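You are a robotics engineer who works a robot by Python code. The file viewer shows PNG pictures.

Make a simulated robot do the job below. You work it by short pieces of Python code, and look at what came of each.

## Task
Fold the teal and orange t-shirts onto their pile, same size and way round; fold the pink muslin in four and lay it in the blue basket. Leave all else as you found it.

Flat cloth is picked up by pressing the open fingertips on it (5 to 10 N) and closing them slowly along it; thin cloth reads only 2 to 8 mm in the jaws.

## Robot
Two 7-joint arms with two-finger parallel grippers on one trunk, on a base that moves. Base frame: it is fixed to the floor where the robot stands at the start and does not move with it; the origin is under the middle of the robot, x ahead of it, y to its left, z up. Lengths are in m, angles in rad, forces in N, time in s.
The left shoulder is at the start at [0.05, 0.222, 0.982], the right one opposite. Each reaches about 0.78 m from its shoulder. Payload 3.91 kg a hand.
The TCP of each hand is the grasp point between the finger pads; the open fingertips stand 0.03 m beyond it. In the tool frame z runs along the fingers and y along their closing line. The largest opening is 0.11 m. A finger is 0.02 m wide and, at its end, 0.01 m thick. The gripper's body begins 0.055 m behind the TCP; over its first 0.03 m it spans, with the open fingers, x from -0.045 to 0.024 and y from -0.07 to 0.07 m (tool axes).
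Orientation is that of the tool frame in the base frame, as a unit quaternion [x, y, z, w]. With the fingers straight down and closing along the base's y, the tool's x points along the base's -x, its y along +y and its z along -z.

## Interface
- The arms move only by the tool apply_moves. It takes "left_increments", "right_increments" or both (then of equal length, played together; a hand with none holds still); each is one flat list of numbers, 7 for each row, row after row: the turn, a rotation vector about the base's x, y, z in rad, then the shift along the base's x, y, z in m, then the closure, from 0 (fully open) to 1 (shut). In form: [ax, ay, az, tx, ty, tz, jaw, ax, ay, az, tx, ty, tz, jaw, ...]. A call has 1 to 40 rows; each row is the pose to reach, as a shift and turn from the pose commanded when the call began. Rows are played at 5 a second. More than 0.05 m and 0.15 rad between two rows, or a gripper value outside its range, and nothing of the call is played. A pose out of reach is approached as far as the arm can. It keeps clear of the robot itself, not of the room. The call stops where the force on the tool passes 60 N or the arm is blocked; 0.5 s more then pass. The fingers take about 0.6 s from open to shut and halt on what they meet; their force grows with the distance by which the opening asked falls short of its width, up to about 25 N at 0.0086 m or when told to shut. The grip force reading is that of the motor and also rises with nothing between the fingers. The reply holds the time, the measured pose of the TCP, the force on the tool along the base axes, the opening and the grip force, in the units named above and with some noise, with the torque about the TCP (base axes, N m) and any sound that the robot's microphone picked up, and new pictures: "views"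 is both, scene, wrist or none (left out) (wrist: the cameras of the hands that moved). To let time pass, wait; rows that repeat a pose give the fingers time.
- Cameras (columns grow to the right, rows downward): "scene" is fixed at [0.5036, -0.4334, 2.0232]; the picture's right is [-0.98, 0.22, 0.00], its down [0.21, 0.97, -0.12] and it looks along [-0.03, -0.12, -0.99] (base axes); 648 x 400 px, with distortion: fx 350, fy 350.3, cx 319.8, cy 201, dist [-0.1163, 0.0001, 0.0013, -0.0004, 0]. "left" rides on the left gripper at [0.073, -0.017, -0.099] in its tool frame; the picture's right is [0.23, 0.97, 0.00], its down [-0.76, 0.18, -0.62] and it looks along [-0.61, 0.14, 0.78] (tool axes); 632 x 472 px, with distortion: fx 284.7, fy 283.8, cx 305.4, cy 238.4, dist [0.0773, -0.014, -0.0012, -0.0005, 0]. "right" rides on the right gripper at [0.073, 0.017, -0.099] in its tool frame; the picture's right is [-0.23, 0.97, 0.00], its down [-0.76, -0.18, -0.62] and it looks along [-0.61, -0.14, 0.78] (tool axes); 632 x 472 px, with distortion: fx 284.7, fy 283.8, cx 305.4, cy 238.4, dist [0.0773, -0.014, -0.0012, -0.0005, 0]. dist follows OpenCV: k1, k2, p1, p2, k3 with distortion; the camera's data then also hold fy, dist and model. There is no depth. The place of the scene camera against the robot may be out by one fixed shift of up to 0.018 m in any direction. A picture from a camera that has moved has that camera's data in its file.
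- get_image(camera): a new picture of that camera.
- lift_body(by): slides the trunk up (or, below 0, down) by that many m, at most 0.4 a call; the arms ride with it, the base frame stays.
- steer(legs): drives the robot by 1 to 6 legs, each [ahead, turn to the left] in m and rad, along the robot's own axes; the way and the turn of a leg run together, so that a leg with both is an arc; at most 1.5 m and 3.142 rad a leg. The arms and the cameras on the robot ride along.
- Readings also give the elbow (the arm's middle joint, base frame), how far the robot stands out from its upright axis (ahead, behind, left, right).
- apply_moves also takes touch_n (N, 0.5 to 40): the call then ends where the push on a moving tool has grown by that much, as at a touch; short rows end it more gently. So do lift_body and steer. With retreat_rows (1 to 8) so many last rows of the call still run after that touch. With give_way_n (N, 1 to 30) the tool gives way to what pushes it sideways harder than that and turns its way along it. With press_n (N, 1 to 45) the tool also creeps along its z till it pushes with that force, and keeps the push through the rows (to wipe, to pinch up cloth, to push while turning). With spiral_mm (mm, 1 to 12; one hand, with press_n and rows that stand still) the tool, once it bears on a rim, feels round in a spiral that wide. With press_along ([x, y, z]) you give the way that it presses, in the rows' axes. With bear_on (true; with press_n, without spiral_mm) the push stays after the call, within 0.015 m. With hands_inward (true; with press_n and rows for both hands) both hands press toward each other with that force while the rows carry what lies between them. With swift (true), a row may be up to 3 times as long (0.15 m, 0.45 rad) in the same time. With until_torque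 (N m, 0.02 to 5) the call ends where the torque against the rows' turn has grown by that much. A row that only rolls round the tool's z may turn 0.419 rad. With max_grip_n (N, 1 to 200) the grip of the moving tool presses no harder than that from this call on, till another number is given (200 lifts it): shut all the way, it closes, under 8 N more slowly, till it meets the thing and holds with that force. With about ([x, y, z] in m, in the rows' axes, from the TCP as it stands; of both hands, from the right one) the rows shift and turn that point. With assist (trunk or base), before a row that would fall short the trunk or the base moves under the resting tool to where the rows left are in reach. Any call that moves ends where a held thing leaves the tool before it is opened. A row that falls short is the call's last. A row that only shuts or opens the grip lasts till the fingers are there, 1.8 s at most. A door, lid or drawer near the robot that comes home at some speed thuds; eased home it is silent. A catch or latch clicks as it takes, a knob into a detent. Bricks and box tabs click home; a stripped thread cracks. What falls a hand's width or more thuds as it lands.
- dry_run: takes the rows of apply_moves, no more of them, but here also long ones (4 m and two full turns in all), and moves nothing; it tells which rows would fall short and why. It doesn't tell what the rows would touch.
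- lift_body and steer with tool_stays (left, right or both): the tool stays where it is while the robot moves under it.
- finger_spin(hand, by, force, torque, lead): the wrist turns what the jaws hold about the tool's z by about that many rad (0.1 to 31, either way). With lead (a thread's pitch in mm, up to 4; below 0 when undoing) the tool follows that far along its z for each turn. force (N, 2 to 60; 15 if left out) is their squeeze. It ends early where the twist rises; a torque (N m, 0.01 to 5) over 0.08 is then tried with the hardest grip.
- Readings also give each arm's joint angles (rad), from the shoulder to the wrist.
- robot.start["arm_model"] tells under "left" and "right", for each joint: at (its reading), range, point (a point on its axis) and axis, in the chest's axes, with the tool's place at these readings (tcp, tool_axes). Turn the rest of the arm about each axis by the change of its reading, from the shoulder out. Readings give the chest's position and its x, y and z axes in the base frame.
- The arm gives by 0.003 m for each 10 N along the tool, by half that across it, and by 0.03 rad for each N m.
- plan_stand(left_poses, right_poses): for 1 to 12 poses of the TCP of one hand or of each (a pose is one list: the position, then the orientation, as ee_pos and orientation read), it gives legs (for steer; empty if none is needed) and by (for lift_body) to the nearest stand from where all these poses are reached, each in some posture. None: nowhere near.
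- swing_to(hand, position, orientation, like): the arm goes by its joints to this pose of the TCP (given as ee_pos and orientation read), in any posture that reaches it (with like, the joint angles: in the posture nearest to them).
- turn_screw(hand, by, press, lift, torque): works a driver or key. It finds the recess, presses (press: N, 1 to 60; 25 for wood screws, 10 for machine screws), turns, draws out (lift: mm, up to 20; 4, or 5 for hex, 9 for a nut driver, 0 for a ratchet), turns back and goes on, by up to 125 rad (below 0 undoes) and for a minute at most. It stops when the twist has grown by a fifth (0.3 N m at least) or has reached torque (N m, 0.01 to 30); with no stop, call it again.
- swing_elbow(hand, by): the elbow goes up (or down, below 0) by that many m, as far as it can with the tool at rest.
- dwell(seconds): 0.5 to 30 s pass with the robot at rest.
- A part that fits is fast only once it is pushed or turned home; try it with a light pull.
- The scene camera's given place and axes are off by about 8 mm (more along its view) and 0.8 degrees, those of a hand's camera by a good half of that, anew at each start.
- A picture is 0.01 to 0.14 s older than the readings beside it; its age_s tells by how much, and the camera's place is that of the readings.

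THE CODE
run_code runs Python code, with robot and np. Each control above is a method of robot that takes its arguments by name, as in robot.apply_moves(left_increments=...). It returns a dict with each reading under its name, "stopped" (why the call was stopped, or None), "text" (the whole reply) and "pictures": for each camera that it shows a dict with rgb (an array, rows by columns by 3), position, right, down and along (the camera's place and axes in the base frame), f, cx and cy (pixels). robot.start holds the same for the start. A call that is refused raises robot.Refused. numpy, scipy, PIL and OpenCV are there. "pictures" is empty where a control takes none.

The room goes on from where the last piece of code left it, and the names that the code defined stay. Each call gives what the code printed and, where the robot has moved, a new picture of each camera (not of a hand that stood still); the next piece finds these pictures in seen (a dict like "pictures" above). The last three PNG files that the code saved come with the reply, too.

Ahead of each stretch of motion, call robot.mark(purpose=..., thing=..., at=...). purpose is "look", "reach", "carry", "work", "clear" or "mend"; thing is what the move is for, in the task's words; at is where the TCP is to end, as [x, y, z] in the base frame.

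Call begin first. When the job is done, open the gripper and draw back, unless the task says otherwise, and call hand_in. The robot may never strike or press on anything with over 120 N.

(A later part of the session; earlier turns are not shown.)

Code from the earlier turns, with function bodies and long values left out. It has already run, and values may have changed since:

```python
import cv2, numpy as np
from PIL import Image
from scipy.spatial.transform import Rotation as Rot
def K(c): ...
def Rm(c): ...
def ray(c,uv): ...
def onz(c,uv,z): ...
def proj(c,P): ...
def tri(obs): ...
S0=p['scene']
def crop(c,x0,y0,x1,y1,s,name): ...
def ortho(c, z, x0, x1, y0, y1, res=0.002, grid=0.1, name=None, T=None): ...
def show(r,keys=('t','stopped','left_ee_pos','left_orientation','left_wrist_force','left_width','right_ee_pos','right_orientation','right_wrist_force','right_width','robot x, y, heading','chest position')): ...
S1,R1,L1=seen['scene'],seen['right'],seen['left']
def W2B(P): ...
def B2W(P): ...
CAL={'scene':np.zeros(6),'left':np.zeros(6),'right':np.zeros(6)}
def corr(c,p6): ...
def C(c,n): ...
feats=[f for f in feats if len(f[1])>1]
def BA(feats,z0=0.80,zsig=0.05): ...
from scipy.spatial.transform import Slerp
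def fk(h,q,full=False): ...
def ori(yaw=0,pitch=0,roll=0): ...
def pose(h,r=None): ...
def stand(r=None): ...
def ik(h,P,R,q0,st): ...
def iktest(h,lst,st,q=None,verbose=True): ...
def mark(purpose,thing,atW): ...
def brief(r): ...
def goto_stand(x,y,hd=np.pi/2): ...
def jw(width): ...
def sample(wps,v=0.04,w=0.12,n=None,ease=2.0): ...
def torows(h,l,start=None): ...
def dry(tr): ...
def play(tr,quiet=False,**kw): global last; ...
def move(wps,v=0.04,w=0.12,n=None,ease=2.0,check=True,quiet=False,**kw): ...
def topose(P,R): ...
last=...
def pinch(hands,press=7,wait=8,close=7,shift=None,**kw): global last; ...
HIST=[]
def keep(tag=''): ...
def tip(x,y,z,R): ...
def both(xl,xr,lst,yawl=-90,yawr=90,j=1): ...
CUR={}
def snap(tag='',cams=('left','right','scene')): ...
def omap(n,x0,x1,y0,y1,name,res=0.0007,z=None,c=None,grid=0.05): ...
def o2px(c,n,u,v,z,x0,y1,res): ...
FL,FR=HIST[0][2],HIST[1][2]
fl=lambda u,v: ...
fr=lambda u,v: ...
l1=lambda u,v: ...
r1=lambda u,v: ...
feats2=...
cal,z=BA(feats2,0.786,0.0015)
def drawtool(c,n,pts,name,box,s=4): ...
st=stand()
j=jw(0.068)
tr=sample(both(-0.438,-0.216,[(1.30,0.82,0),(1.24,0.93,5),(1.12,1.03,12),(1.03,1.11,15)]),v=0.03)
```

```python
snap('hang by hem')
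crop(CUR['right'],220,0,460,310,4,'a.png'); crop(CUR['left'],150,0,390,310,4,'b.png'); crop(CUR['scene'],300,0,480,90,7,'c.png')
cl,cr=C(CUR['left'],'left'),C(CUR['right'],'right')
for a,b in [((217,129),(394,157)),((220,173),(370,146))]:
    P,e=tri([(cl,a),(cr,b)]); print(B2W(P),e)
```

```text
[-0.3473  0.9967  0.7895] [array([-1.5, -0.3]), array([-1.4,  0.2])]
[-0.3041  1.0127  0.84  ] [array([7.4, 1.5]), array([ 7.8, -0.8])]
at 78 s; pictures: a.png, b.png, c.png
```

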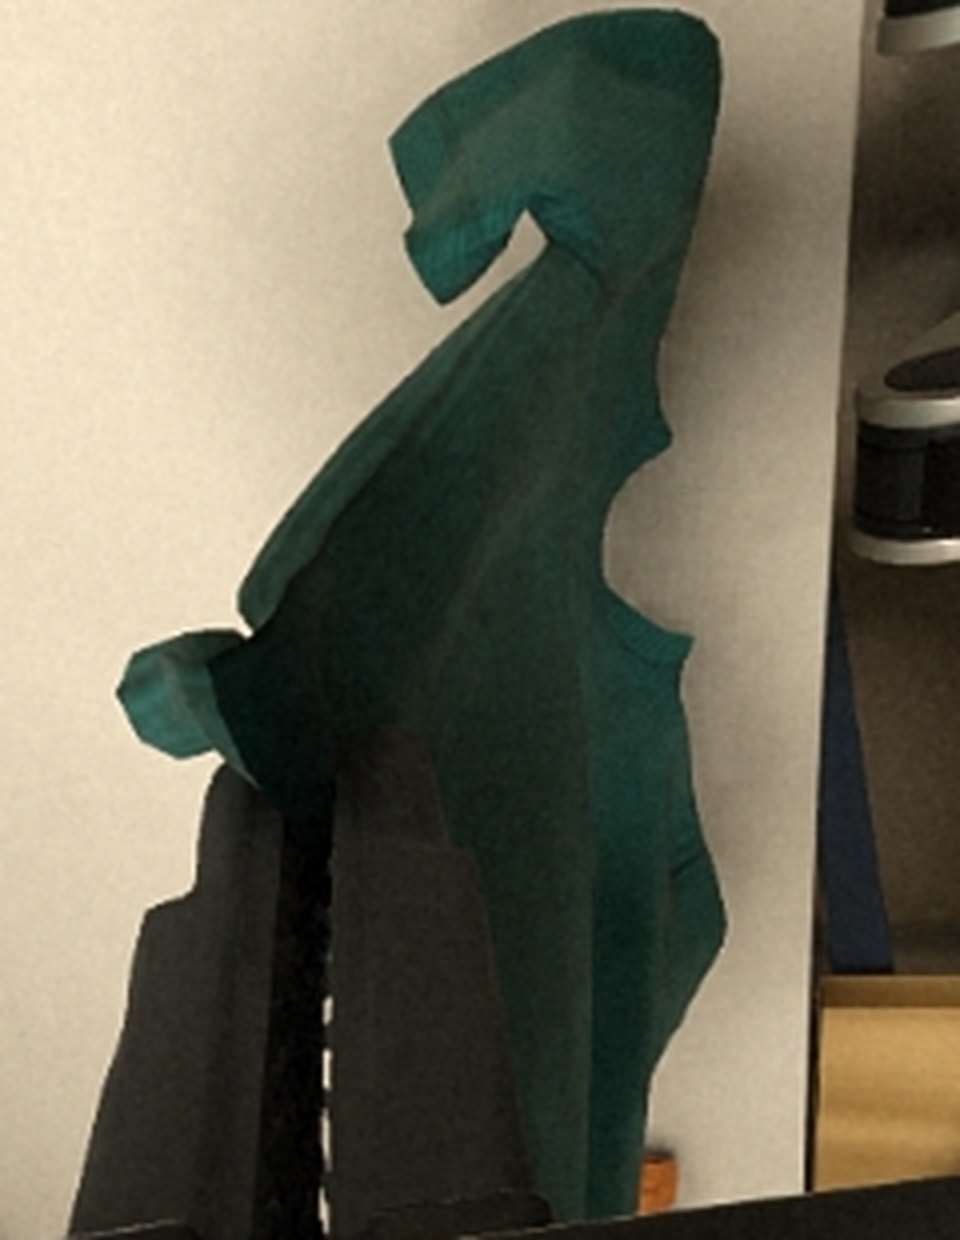

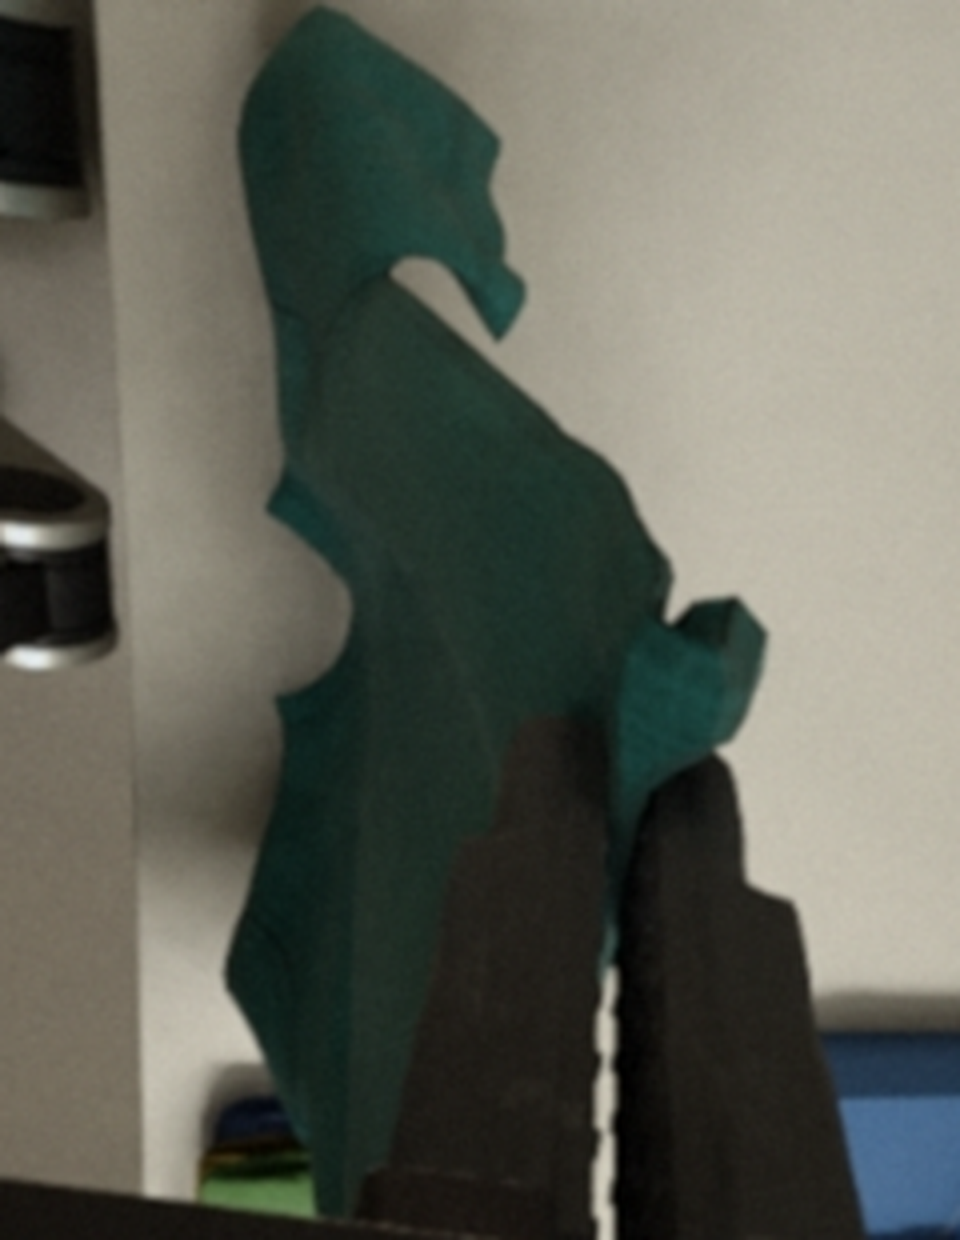

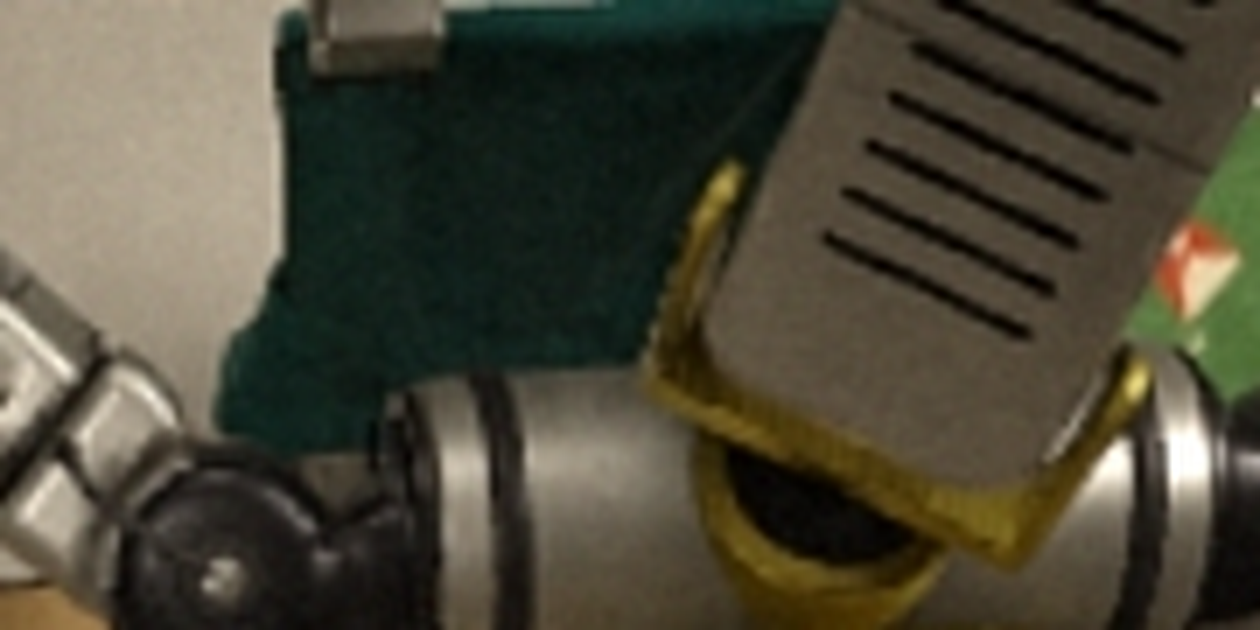

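```python
mark('mend','teal t-shirt',[-0.216,1.295,0.82])
tr=sample(both(-0.438,-0.216,[(1.0,1.122,15),(1.09,1.045,12),(1.19,0.94,6),(1.27,0.845,0),(1.297,0.792,0)]),v=0.03); dry(tr); play(tr);
```

```text
DRY: every row is in reach
t=82.4 stopped=None
 left P=[-0.438   1.2972  0.822 ] z=[-0.    0.01 -1.  ] y=[0.01 1.   0.01] F=[ 0.9 -0.4  2. ] w=0.0040 gf=21.3 q=[ 1.41  0.34 -1.71  1.01  1.54 -1.32 -0.9 ]
 right P=[-0.2159  1.297   0.8217] z=[-0.    0.01 -1.  ] y=[ 0.   -1.   -0.01] F=[ 0.3 -1.3  1.2] w=0.0040 gf=20.1 q=[ 1.38  0.18 -1.67  0.91  1.5  -1.35 -0.82] 
 stand [-0.29   0.735  1.133  1.581] left joints allow a turn about the tool's z of: [2.094, -3.84] right joints allow a turn about the tool's z of: [3.84, -2.094]
at 82 s; pictures: scene, right, left
```

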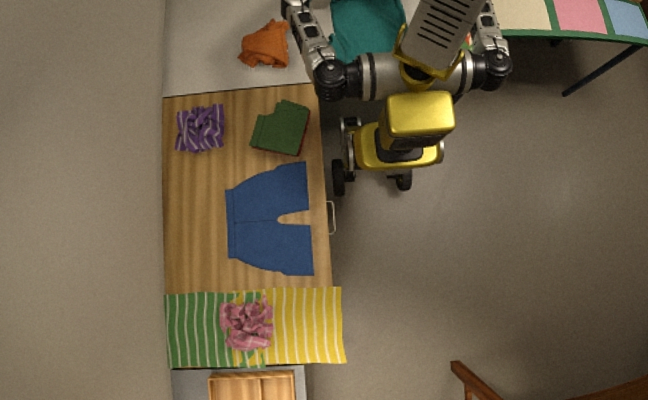

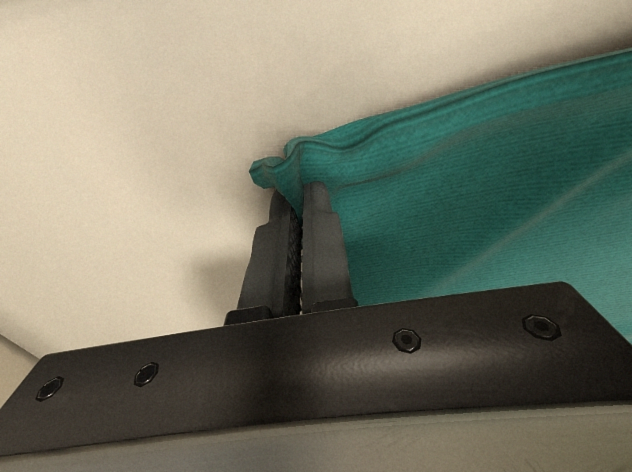

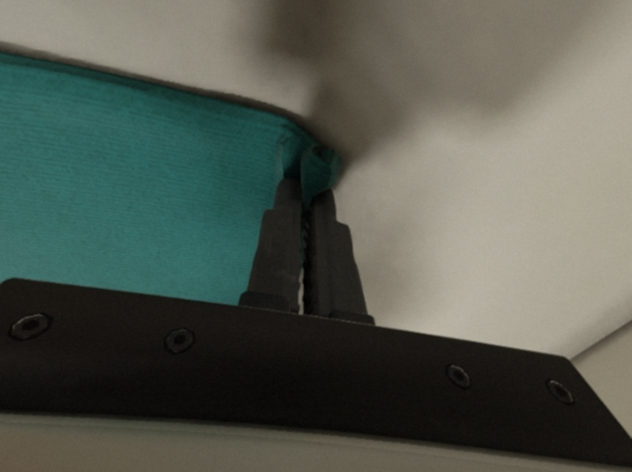

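```python
mark('clear','teal t-shirt',[-0.19,1.12,1.08])
def seg(h,P0,P1,R0,R1,j0,j1,n):
    sl=Slerp([0,1],Rot.concatenate([R0,R1]))
    return [(np.array(P0)+(np.array(P1)-np.array(P0))*(i+1)/n,sl((i+1)/n),j0+(j1-j0)*(i+1)/n) for i in range(n)]
tr={}
for h,x,s in (('left',-0.438,-1),('right',-0.216,1)):
    R=ori(90*s); P=pose(h)[0]
    tr[h]=seg(h,P,[x,1.297,0.811],R,R,1,1,3)+seg(h,[x,1.297,0.811],[x,1.319,0.811],R,R,jw(0.004),jw(0.066),7)+seg(h,[x,1.319,0.811],[x,1.317,0.84],R,R,jw(0.066),jw(0.066),2)
play(tr)
move({'left':[([-0.445,1.28,0.94],ori(-70),jw(0.11)),([-0.46,1.12,1.08],ori(-10),0)],
      'right':[([-0.21,1.28,0.94],ori(70),jw(0.11)),([-0.19,1.12,1.08],ori(10),0)]})
snap('face down')
omap('left',-0.62,-0.05,0.92,1.42,'a.png',0.0005); omap('right',-0.62,-0.05,0.92,1.42,'b.png',0.0005);
```

```text
t=85.3 stopped=None
 left P=[-0.4384  1.3169  0.8407] z=[ 0. -0. -1.] y=[-0.  1. -0.] F=[ 0.9  0.8 -0.8] w=0.0659 gf=0.1 q=[ 1.42  0.28 -1.66  0.86  1.55 -1.38 -0.98]
 right P=[-0.2161  1.3174  0.8399] z=[ 0. -0. -1.] y=[ 0. -1.  0.] F=[0.4 1.1 0.7] w=0.0659 gf=0.1 q=[ 1.4   0.1  -1.62  0.74  1.51 -1.4  -0.92] 
 stand [-0.29   0.735  1.133  1.581] left joints allow a turn about the tool's z of: [1.92, -4.014] right joints allow a turn about the tool's z of: [3.84, -2.094]
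DRY: every row is in reach
t=88.5 stopped=None
 left P=[-0.4598  1.1202  1.0797] z=[-0. -0. -1.] y=[-0.98  0.18  0.  ] F=[-0.2  1.2 -0.1] w=0.1100 gf=0.0 q=[ 1.93  0.78 -1.53  1.92  1.91 -1.76  0.99]
 right P=[-0.19    1.1194  1.0798] z=[-0.01  0.01 -1.  ] y=[-0.99 -0.17  0.  ] F=[1.2 1.5 1.5] w=0.1100 gf=0.1 q=[ 1.89  0.6  -1.49  1.88  1.9  -1.73  1.15] 
 stand [-0.29   0.735  1.132  1.581] left joints allow a turn about the tool's z of: [4.014, -2.094] right joints allow a turn about the tool's z of: [1.92, -4.189]
at 88 s; pictures: scene, right, left, a.png, b.png
```

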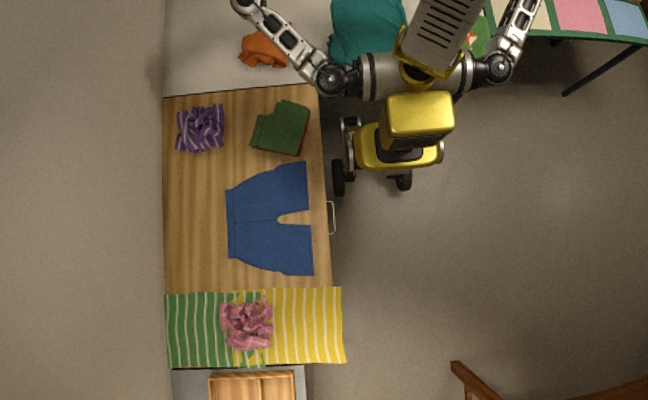

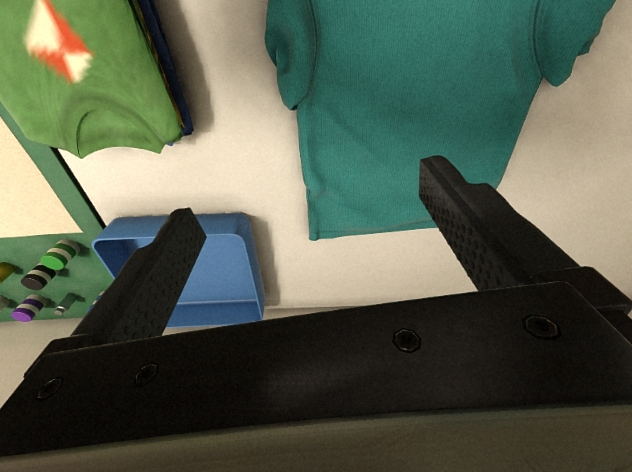

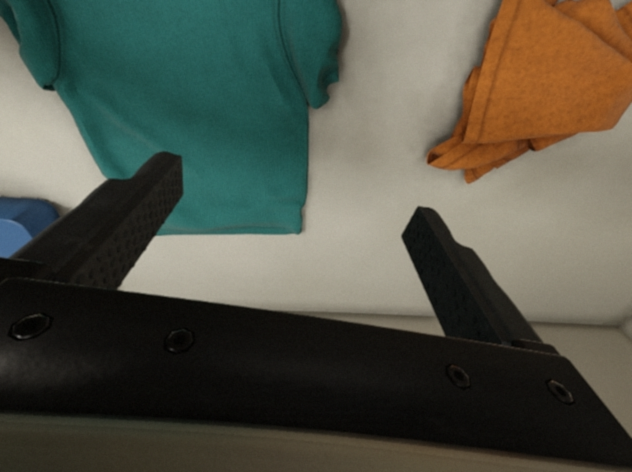

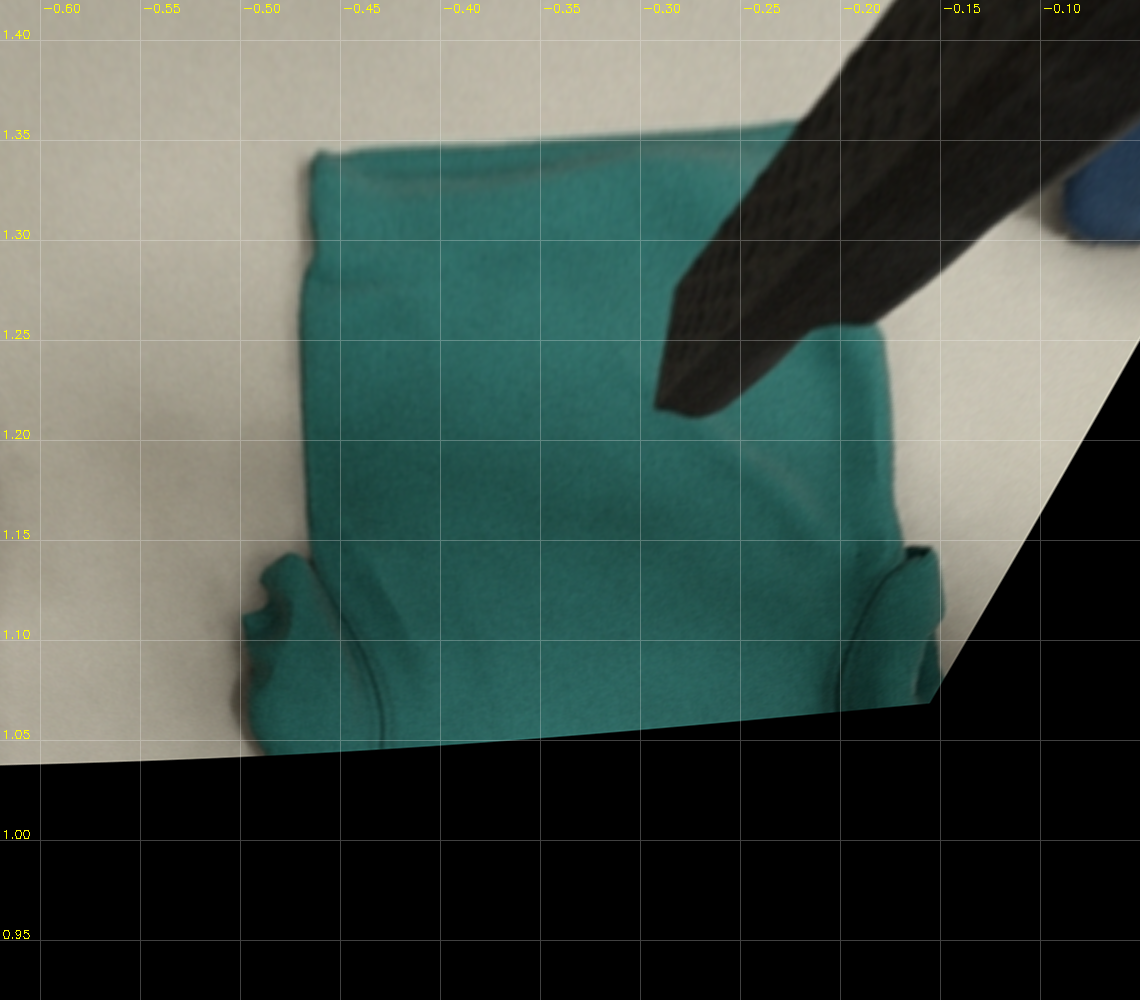

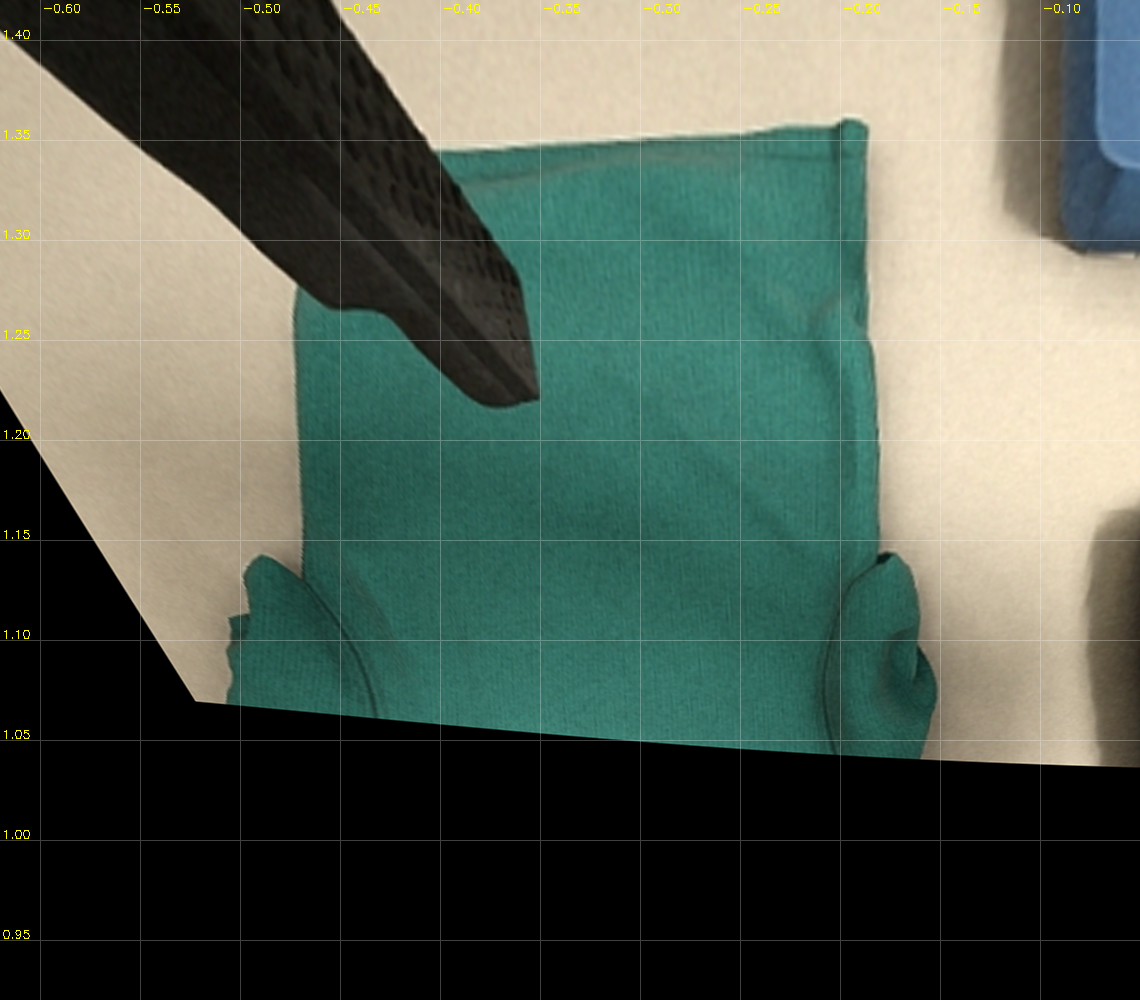

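```python
mark('reach','teal t-shirt sleeves',[-0.15,1.04,0.93])
move({'left':[([-0.50,1.04,0.93],ori(-10),jw(0.10))],'right':[([-0.15,1.04,0.93],ori(10),jw(0.10))]})
snap('sleeves')
omap('left',-0.62,-0.3,0.92,1.22,'a.png',0.0003); omap('right',-0.35,-0.03,0.92,1.22,'b.png',0.0003);
```

```text
DRY: every row is in reach
t=90.5 stopped=None
 left P=[-0.4995  1.04    0.93  ] z=[ 0.01 -0.   -1.  ] y=[-0.98  0.17 -0.01] F=[0.8 0.7 2.1] w=0.0989 gf=0.1 q=[ 1.68  1.09 -1.74  2.37  1.56 -1.48  1.1 ]
 right P=[-0.15    1.0399  0.9302] z=[ 0. -0. -1.] y=[-0.98 -0.17 -0.  ] F=[-0.2  1.2  0.8] w=0.0989 gf=0.0 q=[ 1.65  0.82 -1.7   2.33  1.56 -1.49  1.34] 
 stand [-0.29   0.735  1.132  1.581] left joints allow a turn about the tool's z of: [4.014, -1.92] right joints allow a turn about the tool's z of: [1.571, -4.189]
at 91 s; pictures: scene, right, left, a.png, b.png
```

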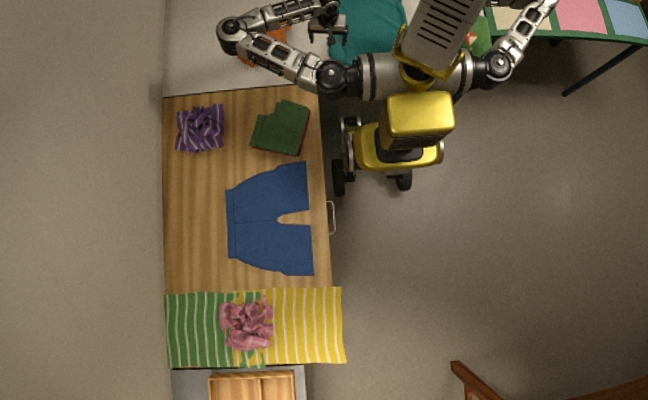

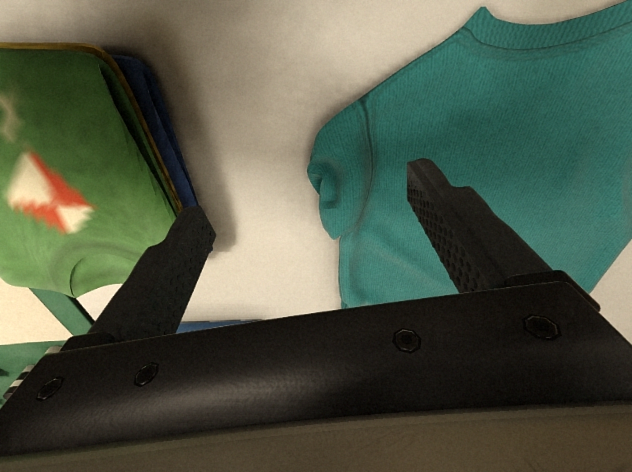

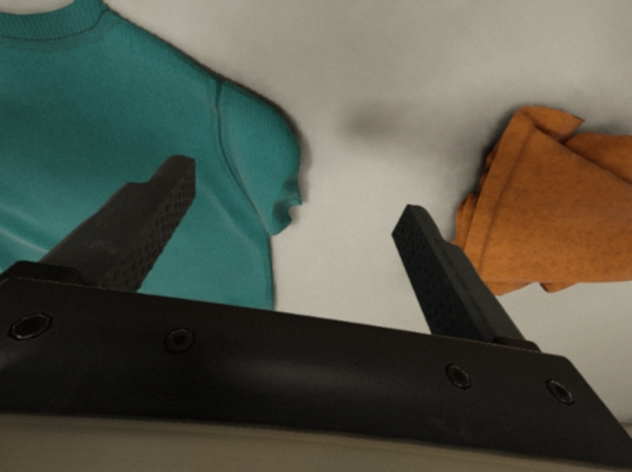

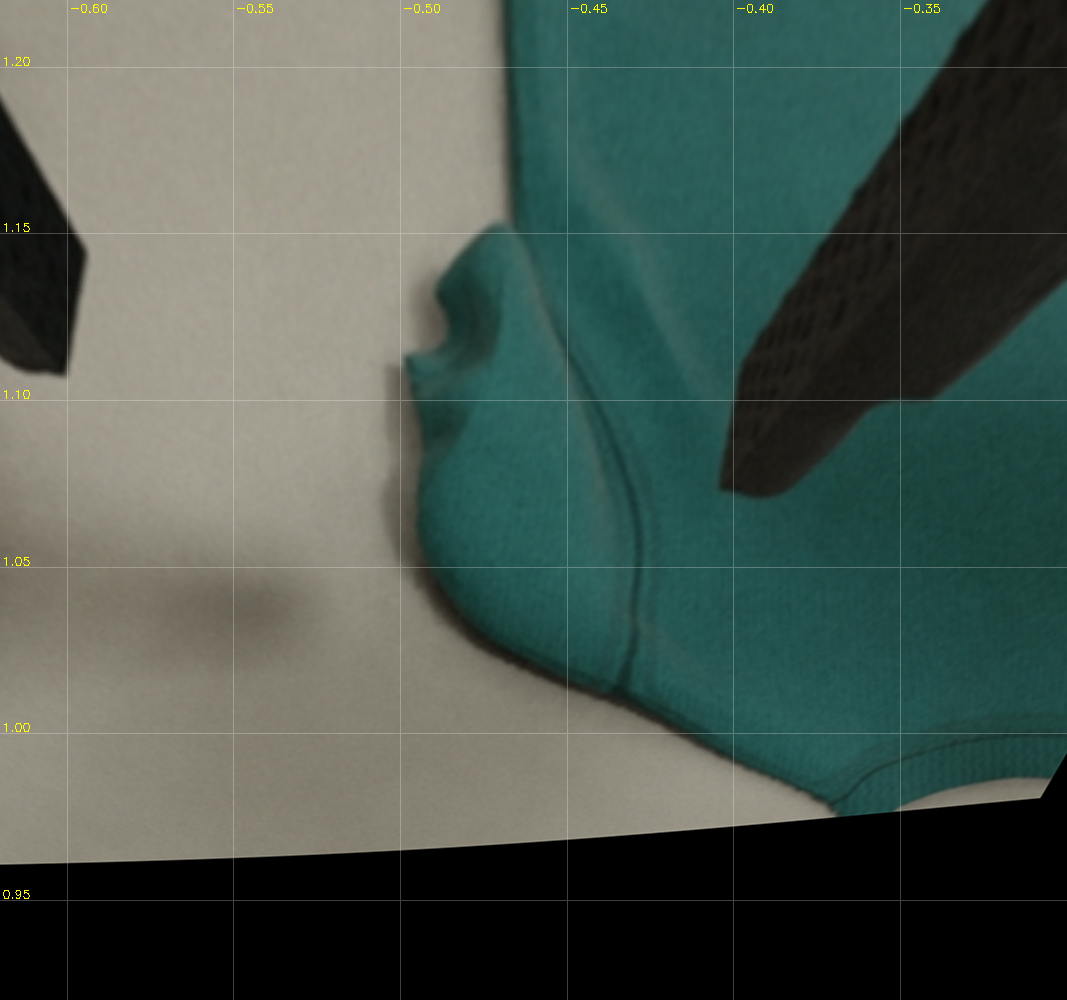

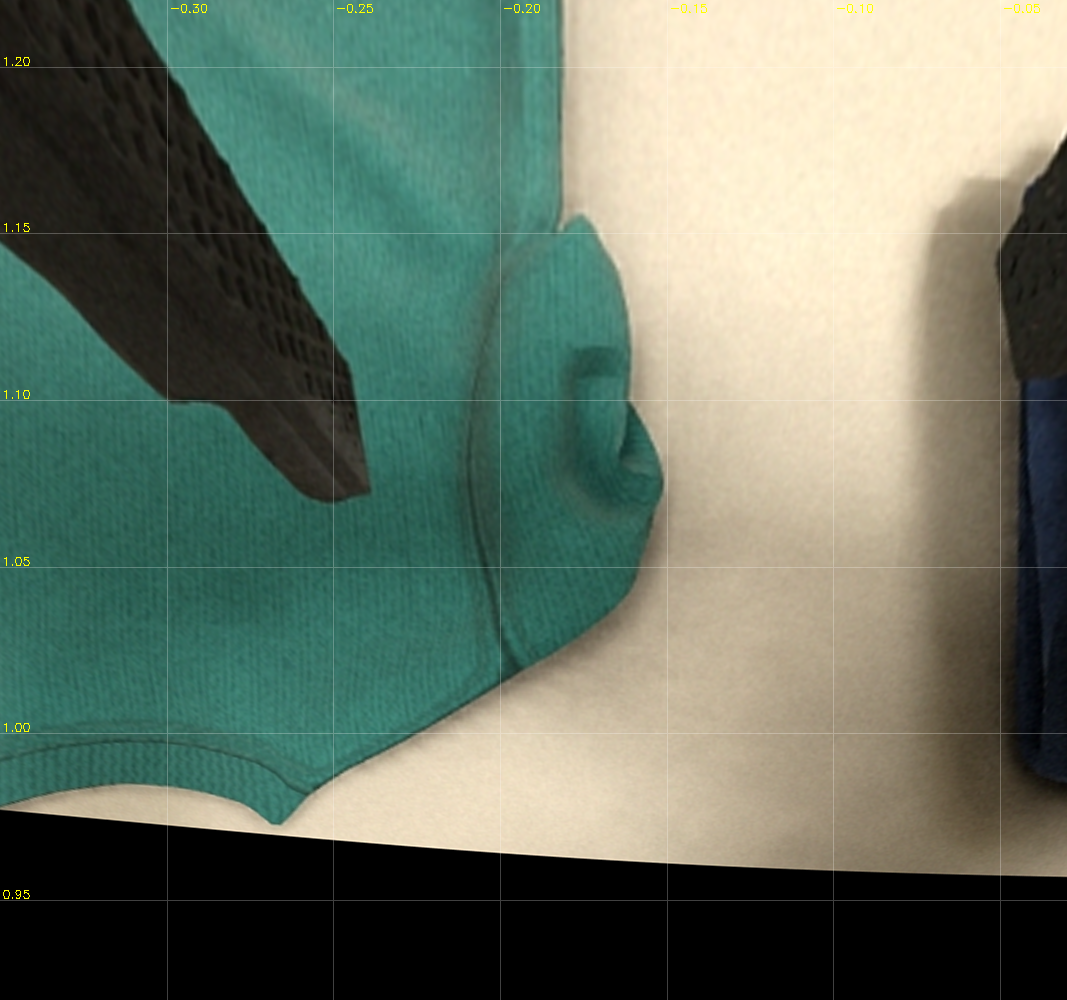

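```python
mark('reach','teal t-shirt',[-0.455,1.305,0.83])
last=robot.steer(legs=[[0,float(np.deg2rad(35))]]); brief(last)
st=stand()
wl=[([-0.52,1.02,0.90],ori(5),jw(0.06)),([-0.478,1.062,0.845],ori(0),jw(0.05))]
wr=[([-0.43,1.26,0.92],ori(75),jw(0.07)),([-0.454,1.304,0.84],ori(90),jw(0.062))]
iktest('left',[pose('left')]+[a[:2] for a in wl]+[([-0.34,1.06,0.83],ori(0,0,25))],st)
iktest('right',[pose('right')]+[a[:2] for a in wr]+[([-0.35,1.28,0.83],ori(90,0,35))],st)
tr=sample({'left':wl,'right':wr}); r=dry(tr)
```

```text
t=92.7 stopped=None
 left P=[-0.637   0.8636  0.93  ] z=[ 0.01  0.   -1.  ] y=[-0.9  -0.43 -0.01] F=[0.2 0.2 1.4] w=0.0989 gf=0.0 q=[ 1.68  1.09 -1.74  2.37  1.56 -1.48  1.1 ]
 right P=[-0.3522  1.0657  0.9303] z=[ 0.  0. -1.] y=[-0.7  -0.71 -0.  ] F=[ 0.   0.6 -0.1] w=0.0989 gf=0.0 q=[ 1.65  0.82 -1.7   2.33  1.56 -1.49  1.34] 
 stand [-0.29   0.735  1.132  2.193] 
left [-0.637  0.864  0.93 ] q [ 1.68  1.09 -1.74  2.37  1.56 -1.48  1.1 ] err 0.000 0.00 elbow [-0.8   0.62  1.15]
left [-0.52  1.02  0.9 ] q [ 1.58  0.35 -1.72  1.89  1.53 -1.43  1.01] err 0.000 0.00 elbow [-0.73  0.83  1.13]
left [-0.478  1.062  0.845] q [ 1.47  0.13 -1.78  1.65  1.45 -1.36  0.92] err 0.000 0.00 elbow [-0.69  0.87  1.1 ]
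left [-0.34  1.06  0.83] q [ 1.04 -0.37 -1.6   1.39  0.84 -1.98  1.07] err 0.013 0.06 elbow [-0.53  0.91  0.99]
right [-0.352  1.066  0.93 ] q [ 1.65  0.82 -1.7   2.33  1.56 -1.49  1.34] err 0.000 0.00 elbow [-0.1   1.2   1.15]
right [-0.43  1.26  0.92] q [ 1.6   0.66 -1.69  1.48  1.6  -1.48  0.13] err 0.000 0.00 elbow [-0.15  1.2   1.14]
right [-0.454  1.304  0.84 ] q [ 1.45  0.5  -1.72  1.11  1.56 -1.34 -0.32] err 0.000 0.00 elbow [-0.19  1.2   1.1 ]
right [-0.35  1.28  0.83] q [ 1.21  1.17 -1.59  1.71  1.71 -0.69 -0.57] err 0.000 0.00 elbow [0.   1.16 1.08]
DRY: every row is in reach
at 93 s; pictures: scene, right, left
```

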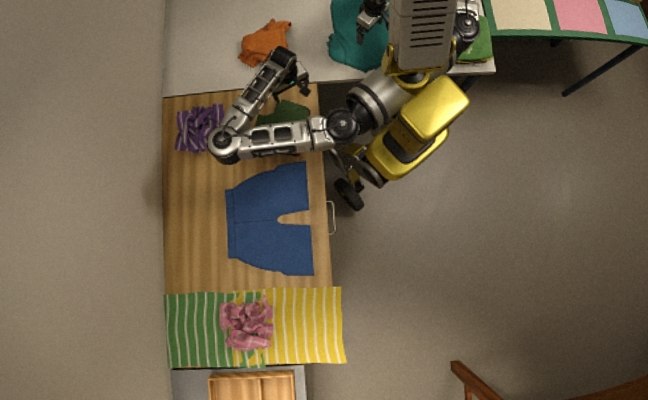

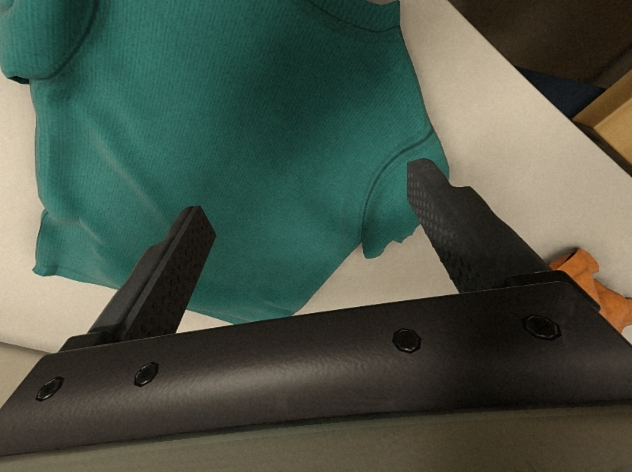

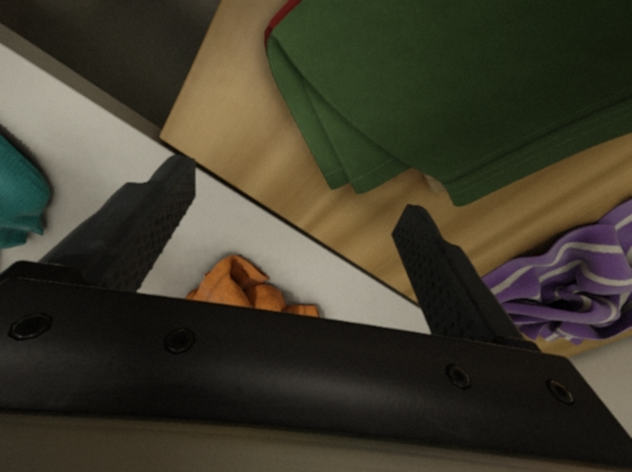

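```python
play(tr); snap('pre left flap')
omap('left',-0.6,-0.3,0.95,1.25,'a.png',0.0004); omap('right',-0.6,-0.3,1.15,1.45,'b.png',0.0004);
```

```text
t=95.1 stopped=None
 left P=[-0.478   1.0617  0.845 ] z=[-0. -0. -1.] y=[-1. -0.  0.] F=[-0.4  0.9  0.8] w=0.0506 gf=0.1 q=[ 1.46  0.13 -1.77  1.64  1.45 -1.37  0.92]
 right P=[-0.4545  1.3034  0.8402] z=[-0.  0. -1.] y=[ 0. -1. -0.] F=[1.2 1.1 1.5] w=0.0619 gf=0.0 q=[ 1.45  0.5  -1.72  1.12  1.56 -1.34 -0.32] 
 stand [-0.29   0.735  1.132  2.193] left joints allow a turn about the tool's z of: [3.84, -2.094] right joints allow a turn about the tool's z of: [3.316, -2.618]
at 95 s; pictures: scene, right, left, a.png, b.png
```

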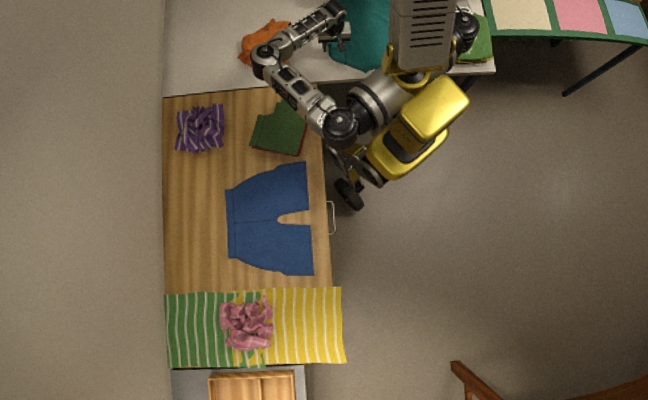

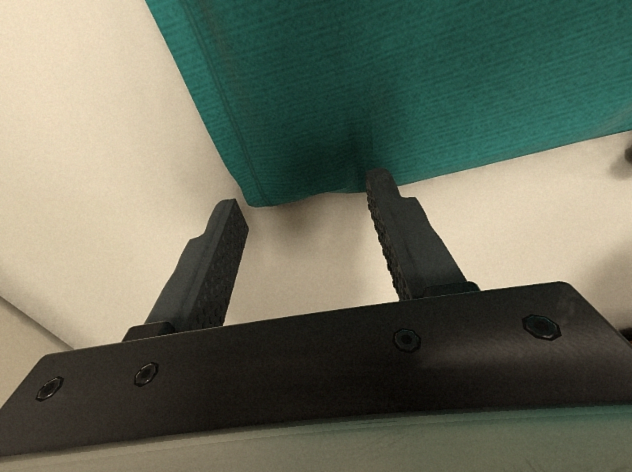

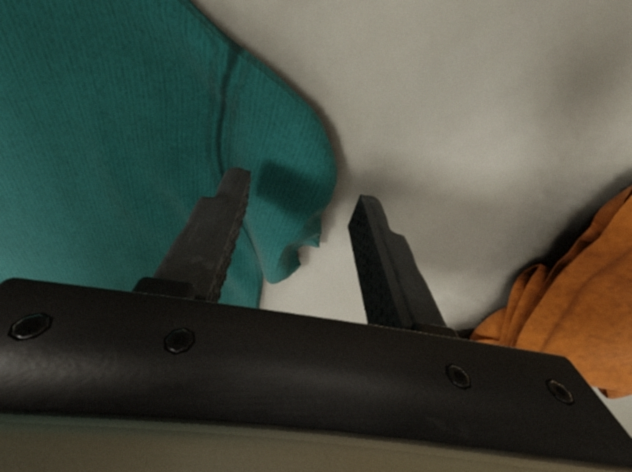

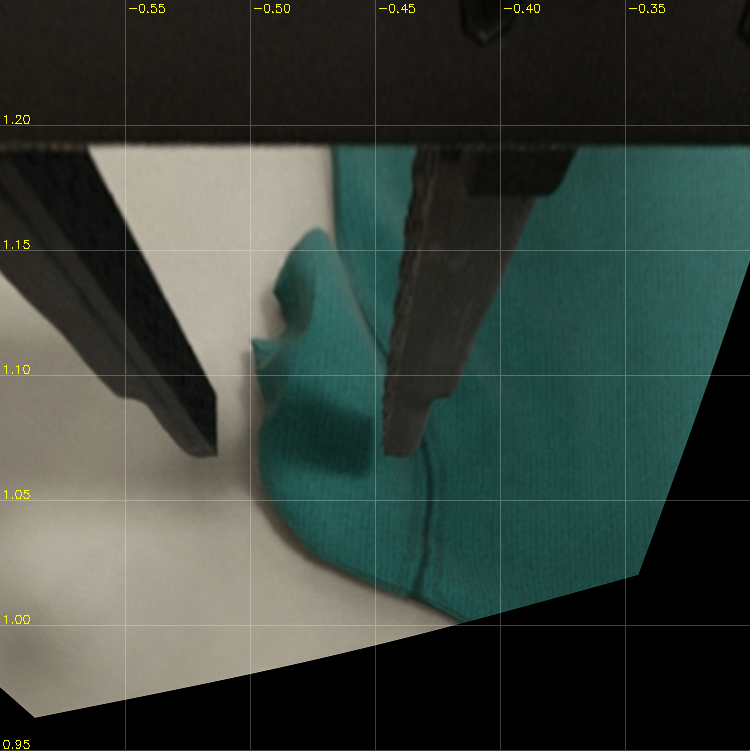

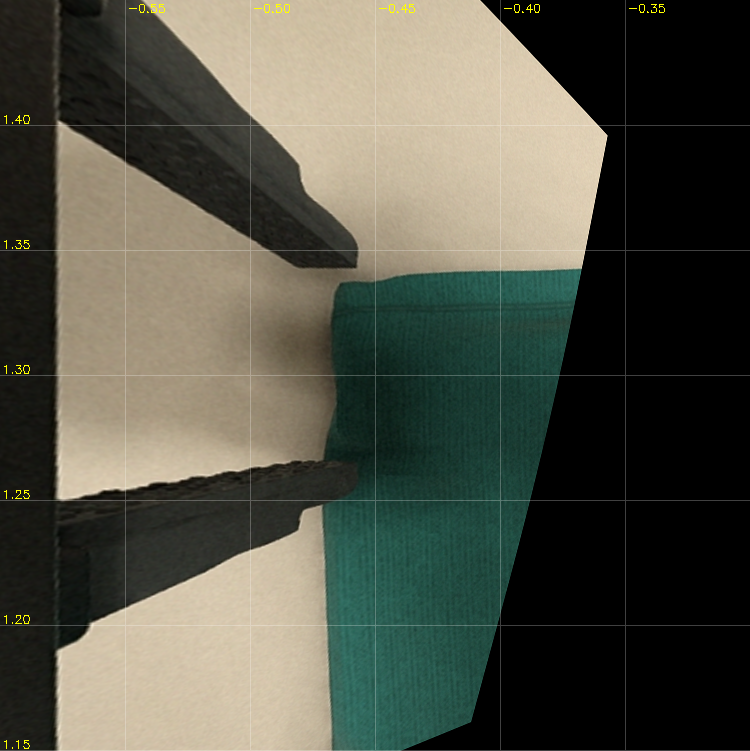

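```python
move({'left':[([-0.478,1.064,0.822],ori(0),jw(0.05))],'right':[([-0.454,1.298,0.822],ori(90),jw(0.062))]},v=0.015,ease=1,check=False,quiet=True)
pinch(['left','right'],7,3,8,shift={'left':[0.018,0,0],'right':[0,-0.022,0]});
```

```text
t=99.0 stopped=None
 left P=[-0.4605  1.0643  0.8126] z=[-0.    0.01 -1.  ] y=[-1. -0.  0.] F=[-2.9  0.3  7.1] w=0.0038 gf=24.7 q=[ 1.42  0.07 -1.83  1.59  1.39 -1.31  0.95]
 right P=[-0.454   1.2773  0.8123] z=[ 0.  0. -1.] y=[-0. -1. -0.] F=[0.7 2.8 8.1] w=0.0082 gf=3.7 q=[ 1.4   0.51 -1.73  1.2   1.51 -1.3  -0.23] 
 stand [-0.29   0.734  1.131  2.193] left joints allow a turn about the tool's z of: [3.84, -2.094] right joints allow a turn about the tool's z of: [3.142, -2.618]
at 99 s; pictures: scene, right, left
```

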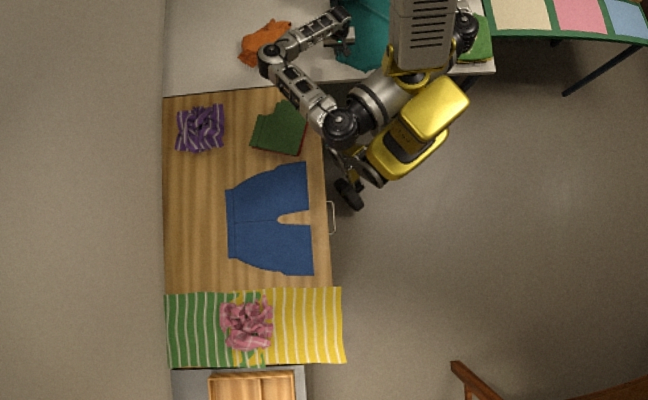

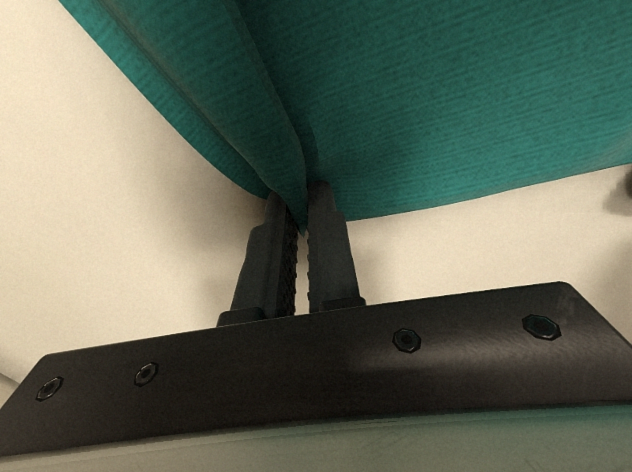

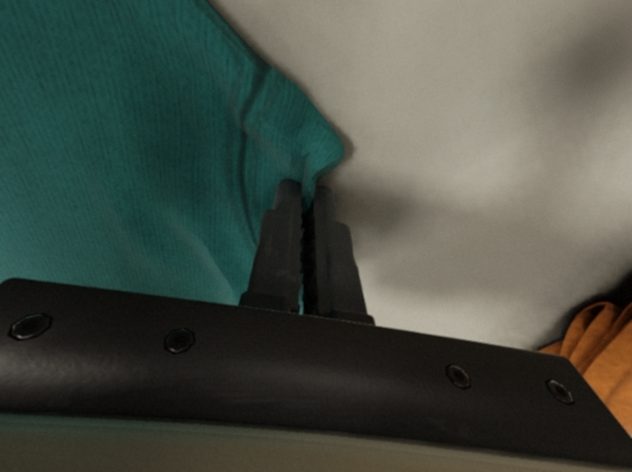

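```python
mark('work','teal t-shirt',[-0.35,1.28,0.825])
def T(x,y,z,R,j=1): return (tip(x,y,z,R),R,j)
w={'left':[T(-0.46,1.064,0.789,ori(0)),T(-0.438,1.064,0.826,ori(0)),T(-0.397,1.064,0.847,ori(0,0,3)),T(-0.362,1.064,0.828,ori(0,0,6)),T(-0.349,1.064,0.803,ori(0,0,8))],
   'right':[T(-0.454,1.277,0.789,ori(90)),T(-0.437,1.277,0.822,ori(90,0,5)),T(-0.405,1.277,0.84,ori(90,0,15)),T(-0.378,1.277,0.825,ori(90,0,27)),T(-0.368,1.277,0.803,ori(90,0,35))]}
tr=sample(w,v=0.015,w=0.08)
for h in tr: tr[h]=[pose(h)+(1,)]*2+tr[h]
dry(tr); play(tr);
```

```text
DRY: every row is in reach
t=102.7 stopped=None
 left P=[-0.3443  1.064   0.8302] z=[-0.13 -0.   -0.99] y=[-0.99  0.01  0.13] F=[-0.6  0.1  1.9] w=0.0038 gf=25.0 q=[ 1.44 -0.33 -1.84  1.42  1.43 -1.45  1.16]
 right P=[-0.35    1.2766  0.8242] z=[-0.57 -0.   -0.82] y=[ 0.01 -1.   -0.  ] F=[0.3 1.6 1.9] w=0.0078 gf=3.2 q=[ 1.19  1.17 -1.6   1.71  1.7  -0.68 -0.58] 
 stand [-0.29   0.735  1.131  2.193] left joints allow a turn about the tool's z of: [4.014, -1.92] right joints allow a turn about the tool's z of: [3.84, -2.443]
at 103 s; pictures: scene, right, left
```

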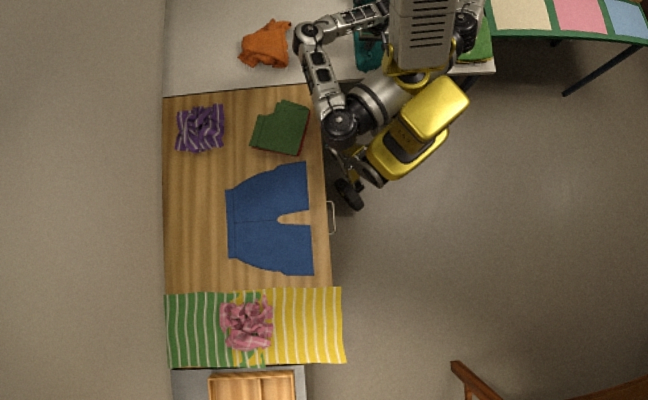

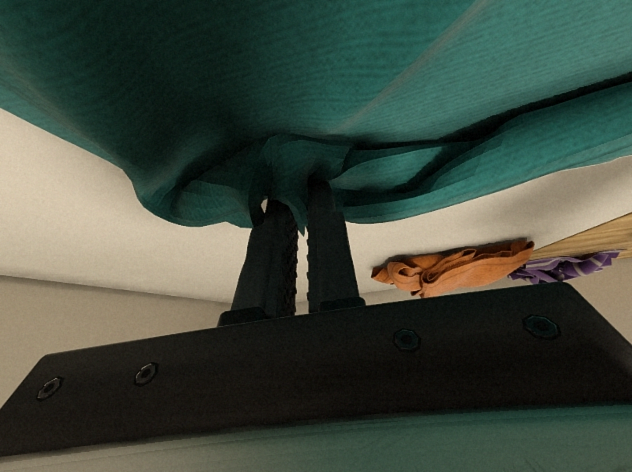

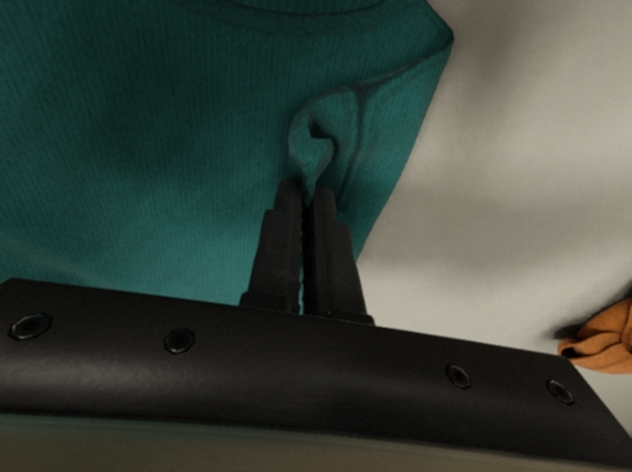

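```python
snap('left flap held')
omap('left',-0.5,-0.2,0.93,1.23,'a.png',0.0004,z=0.795); omap('scene',-0.6,-0.05,0.92,1.32,'b.png',0.0007,z=0.795);
```

```text
at 103 s; pictures: a.png, b.png
```

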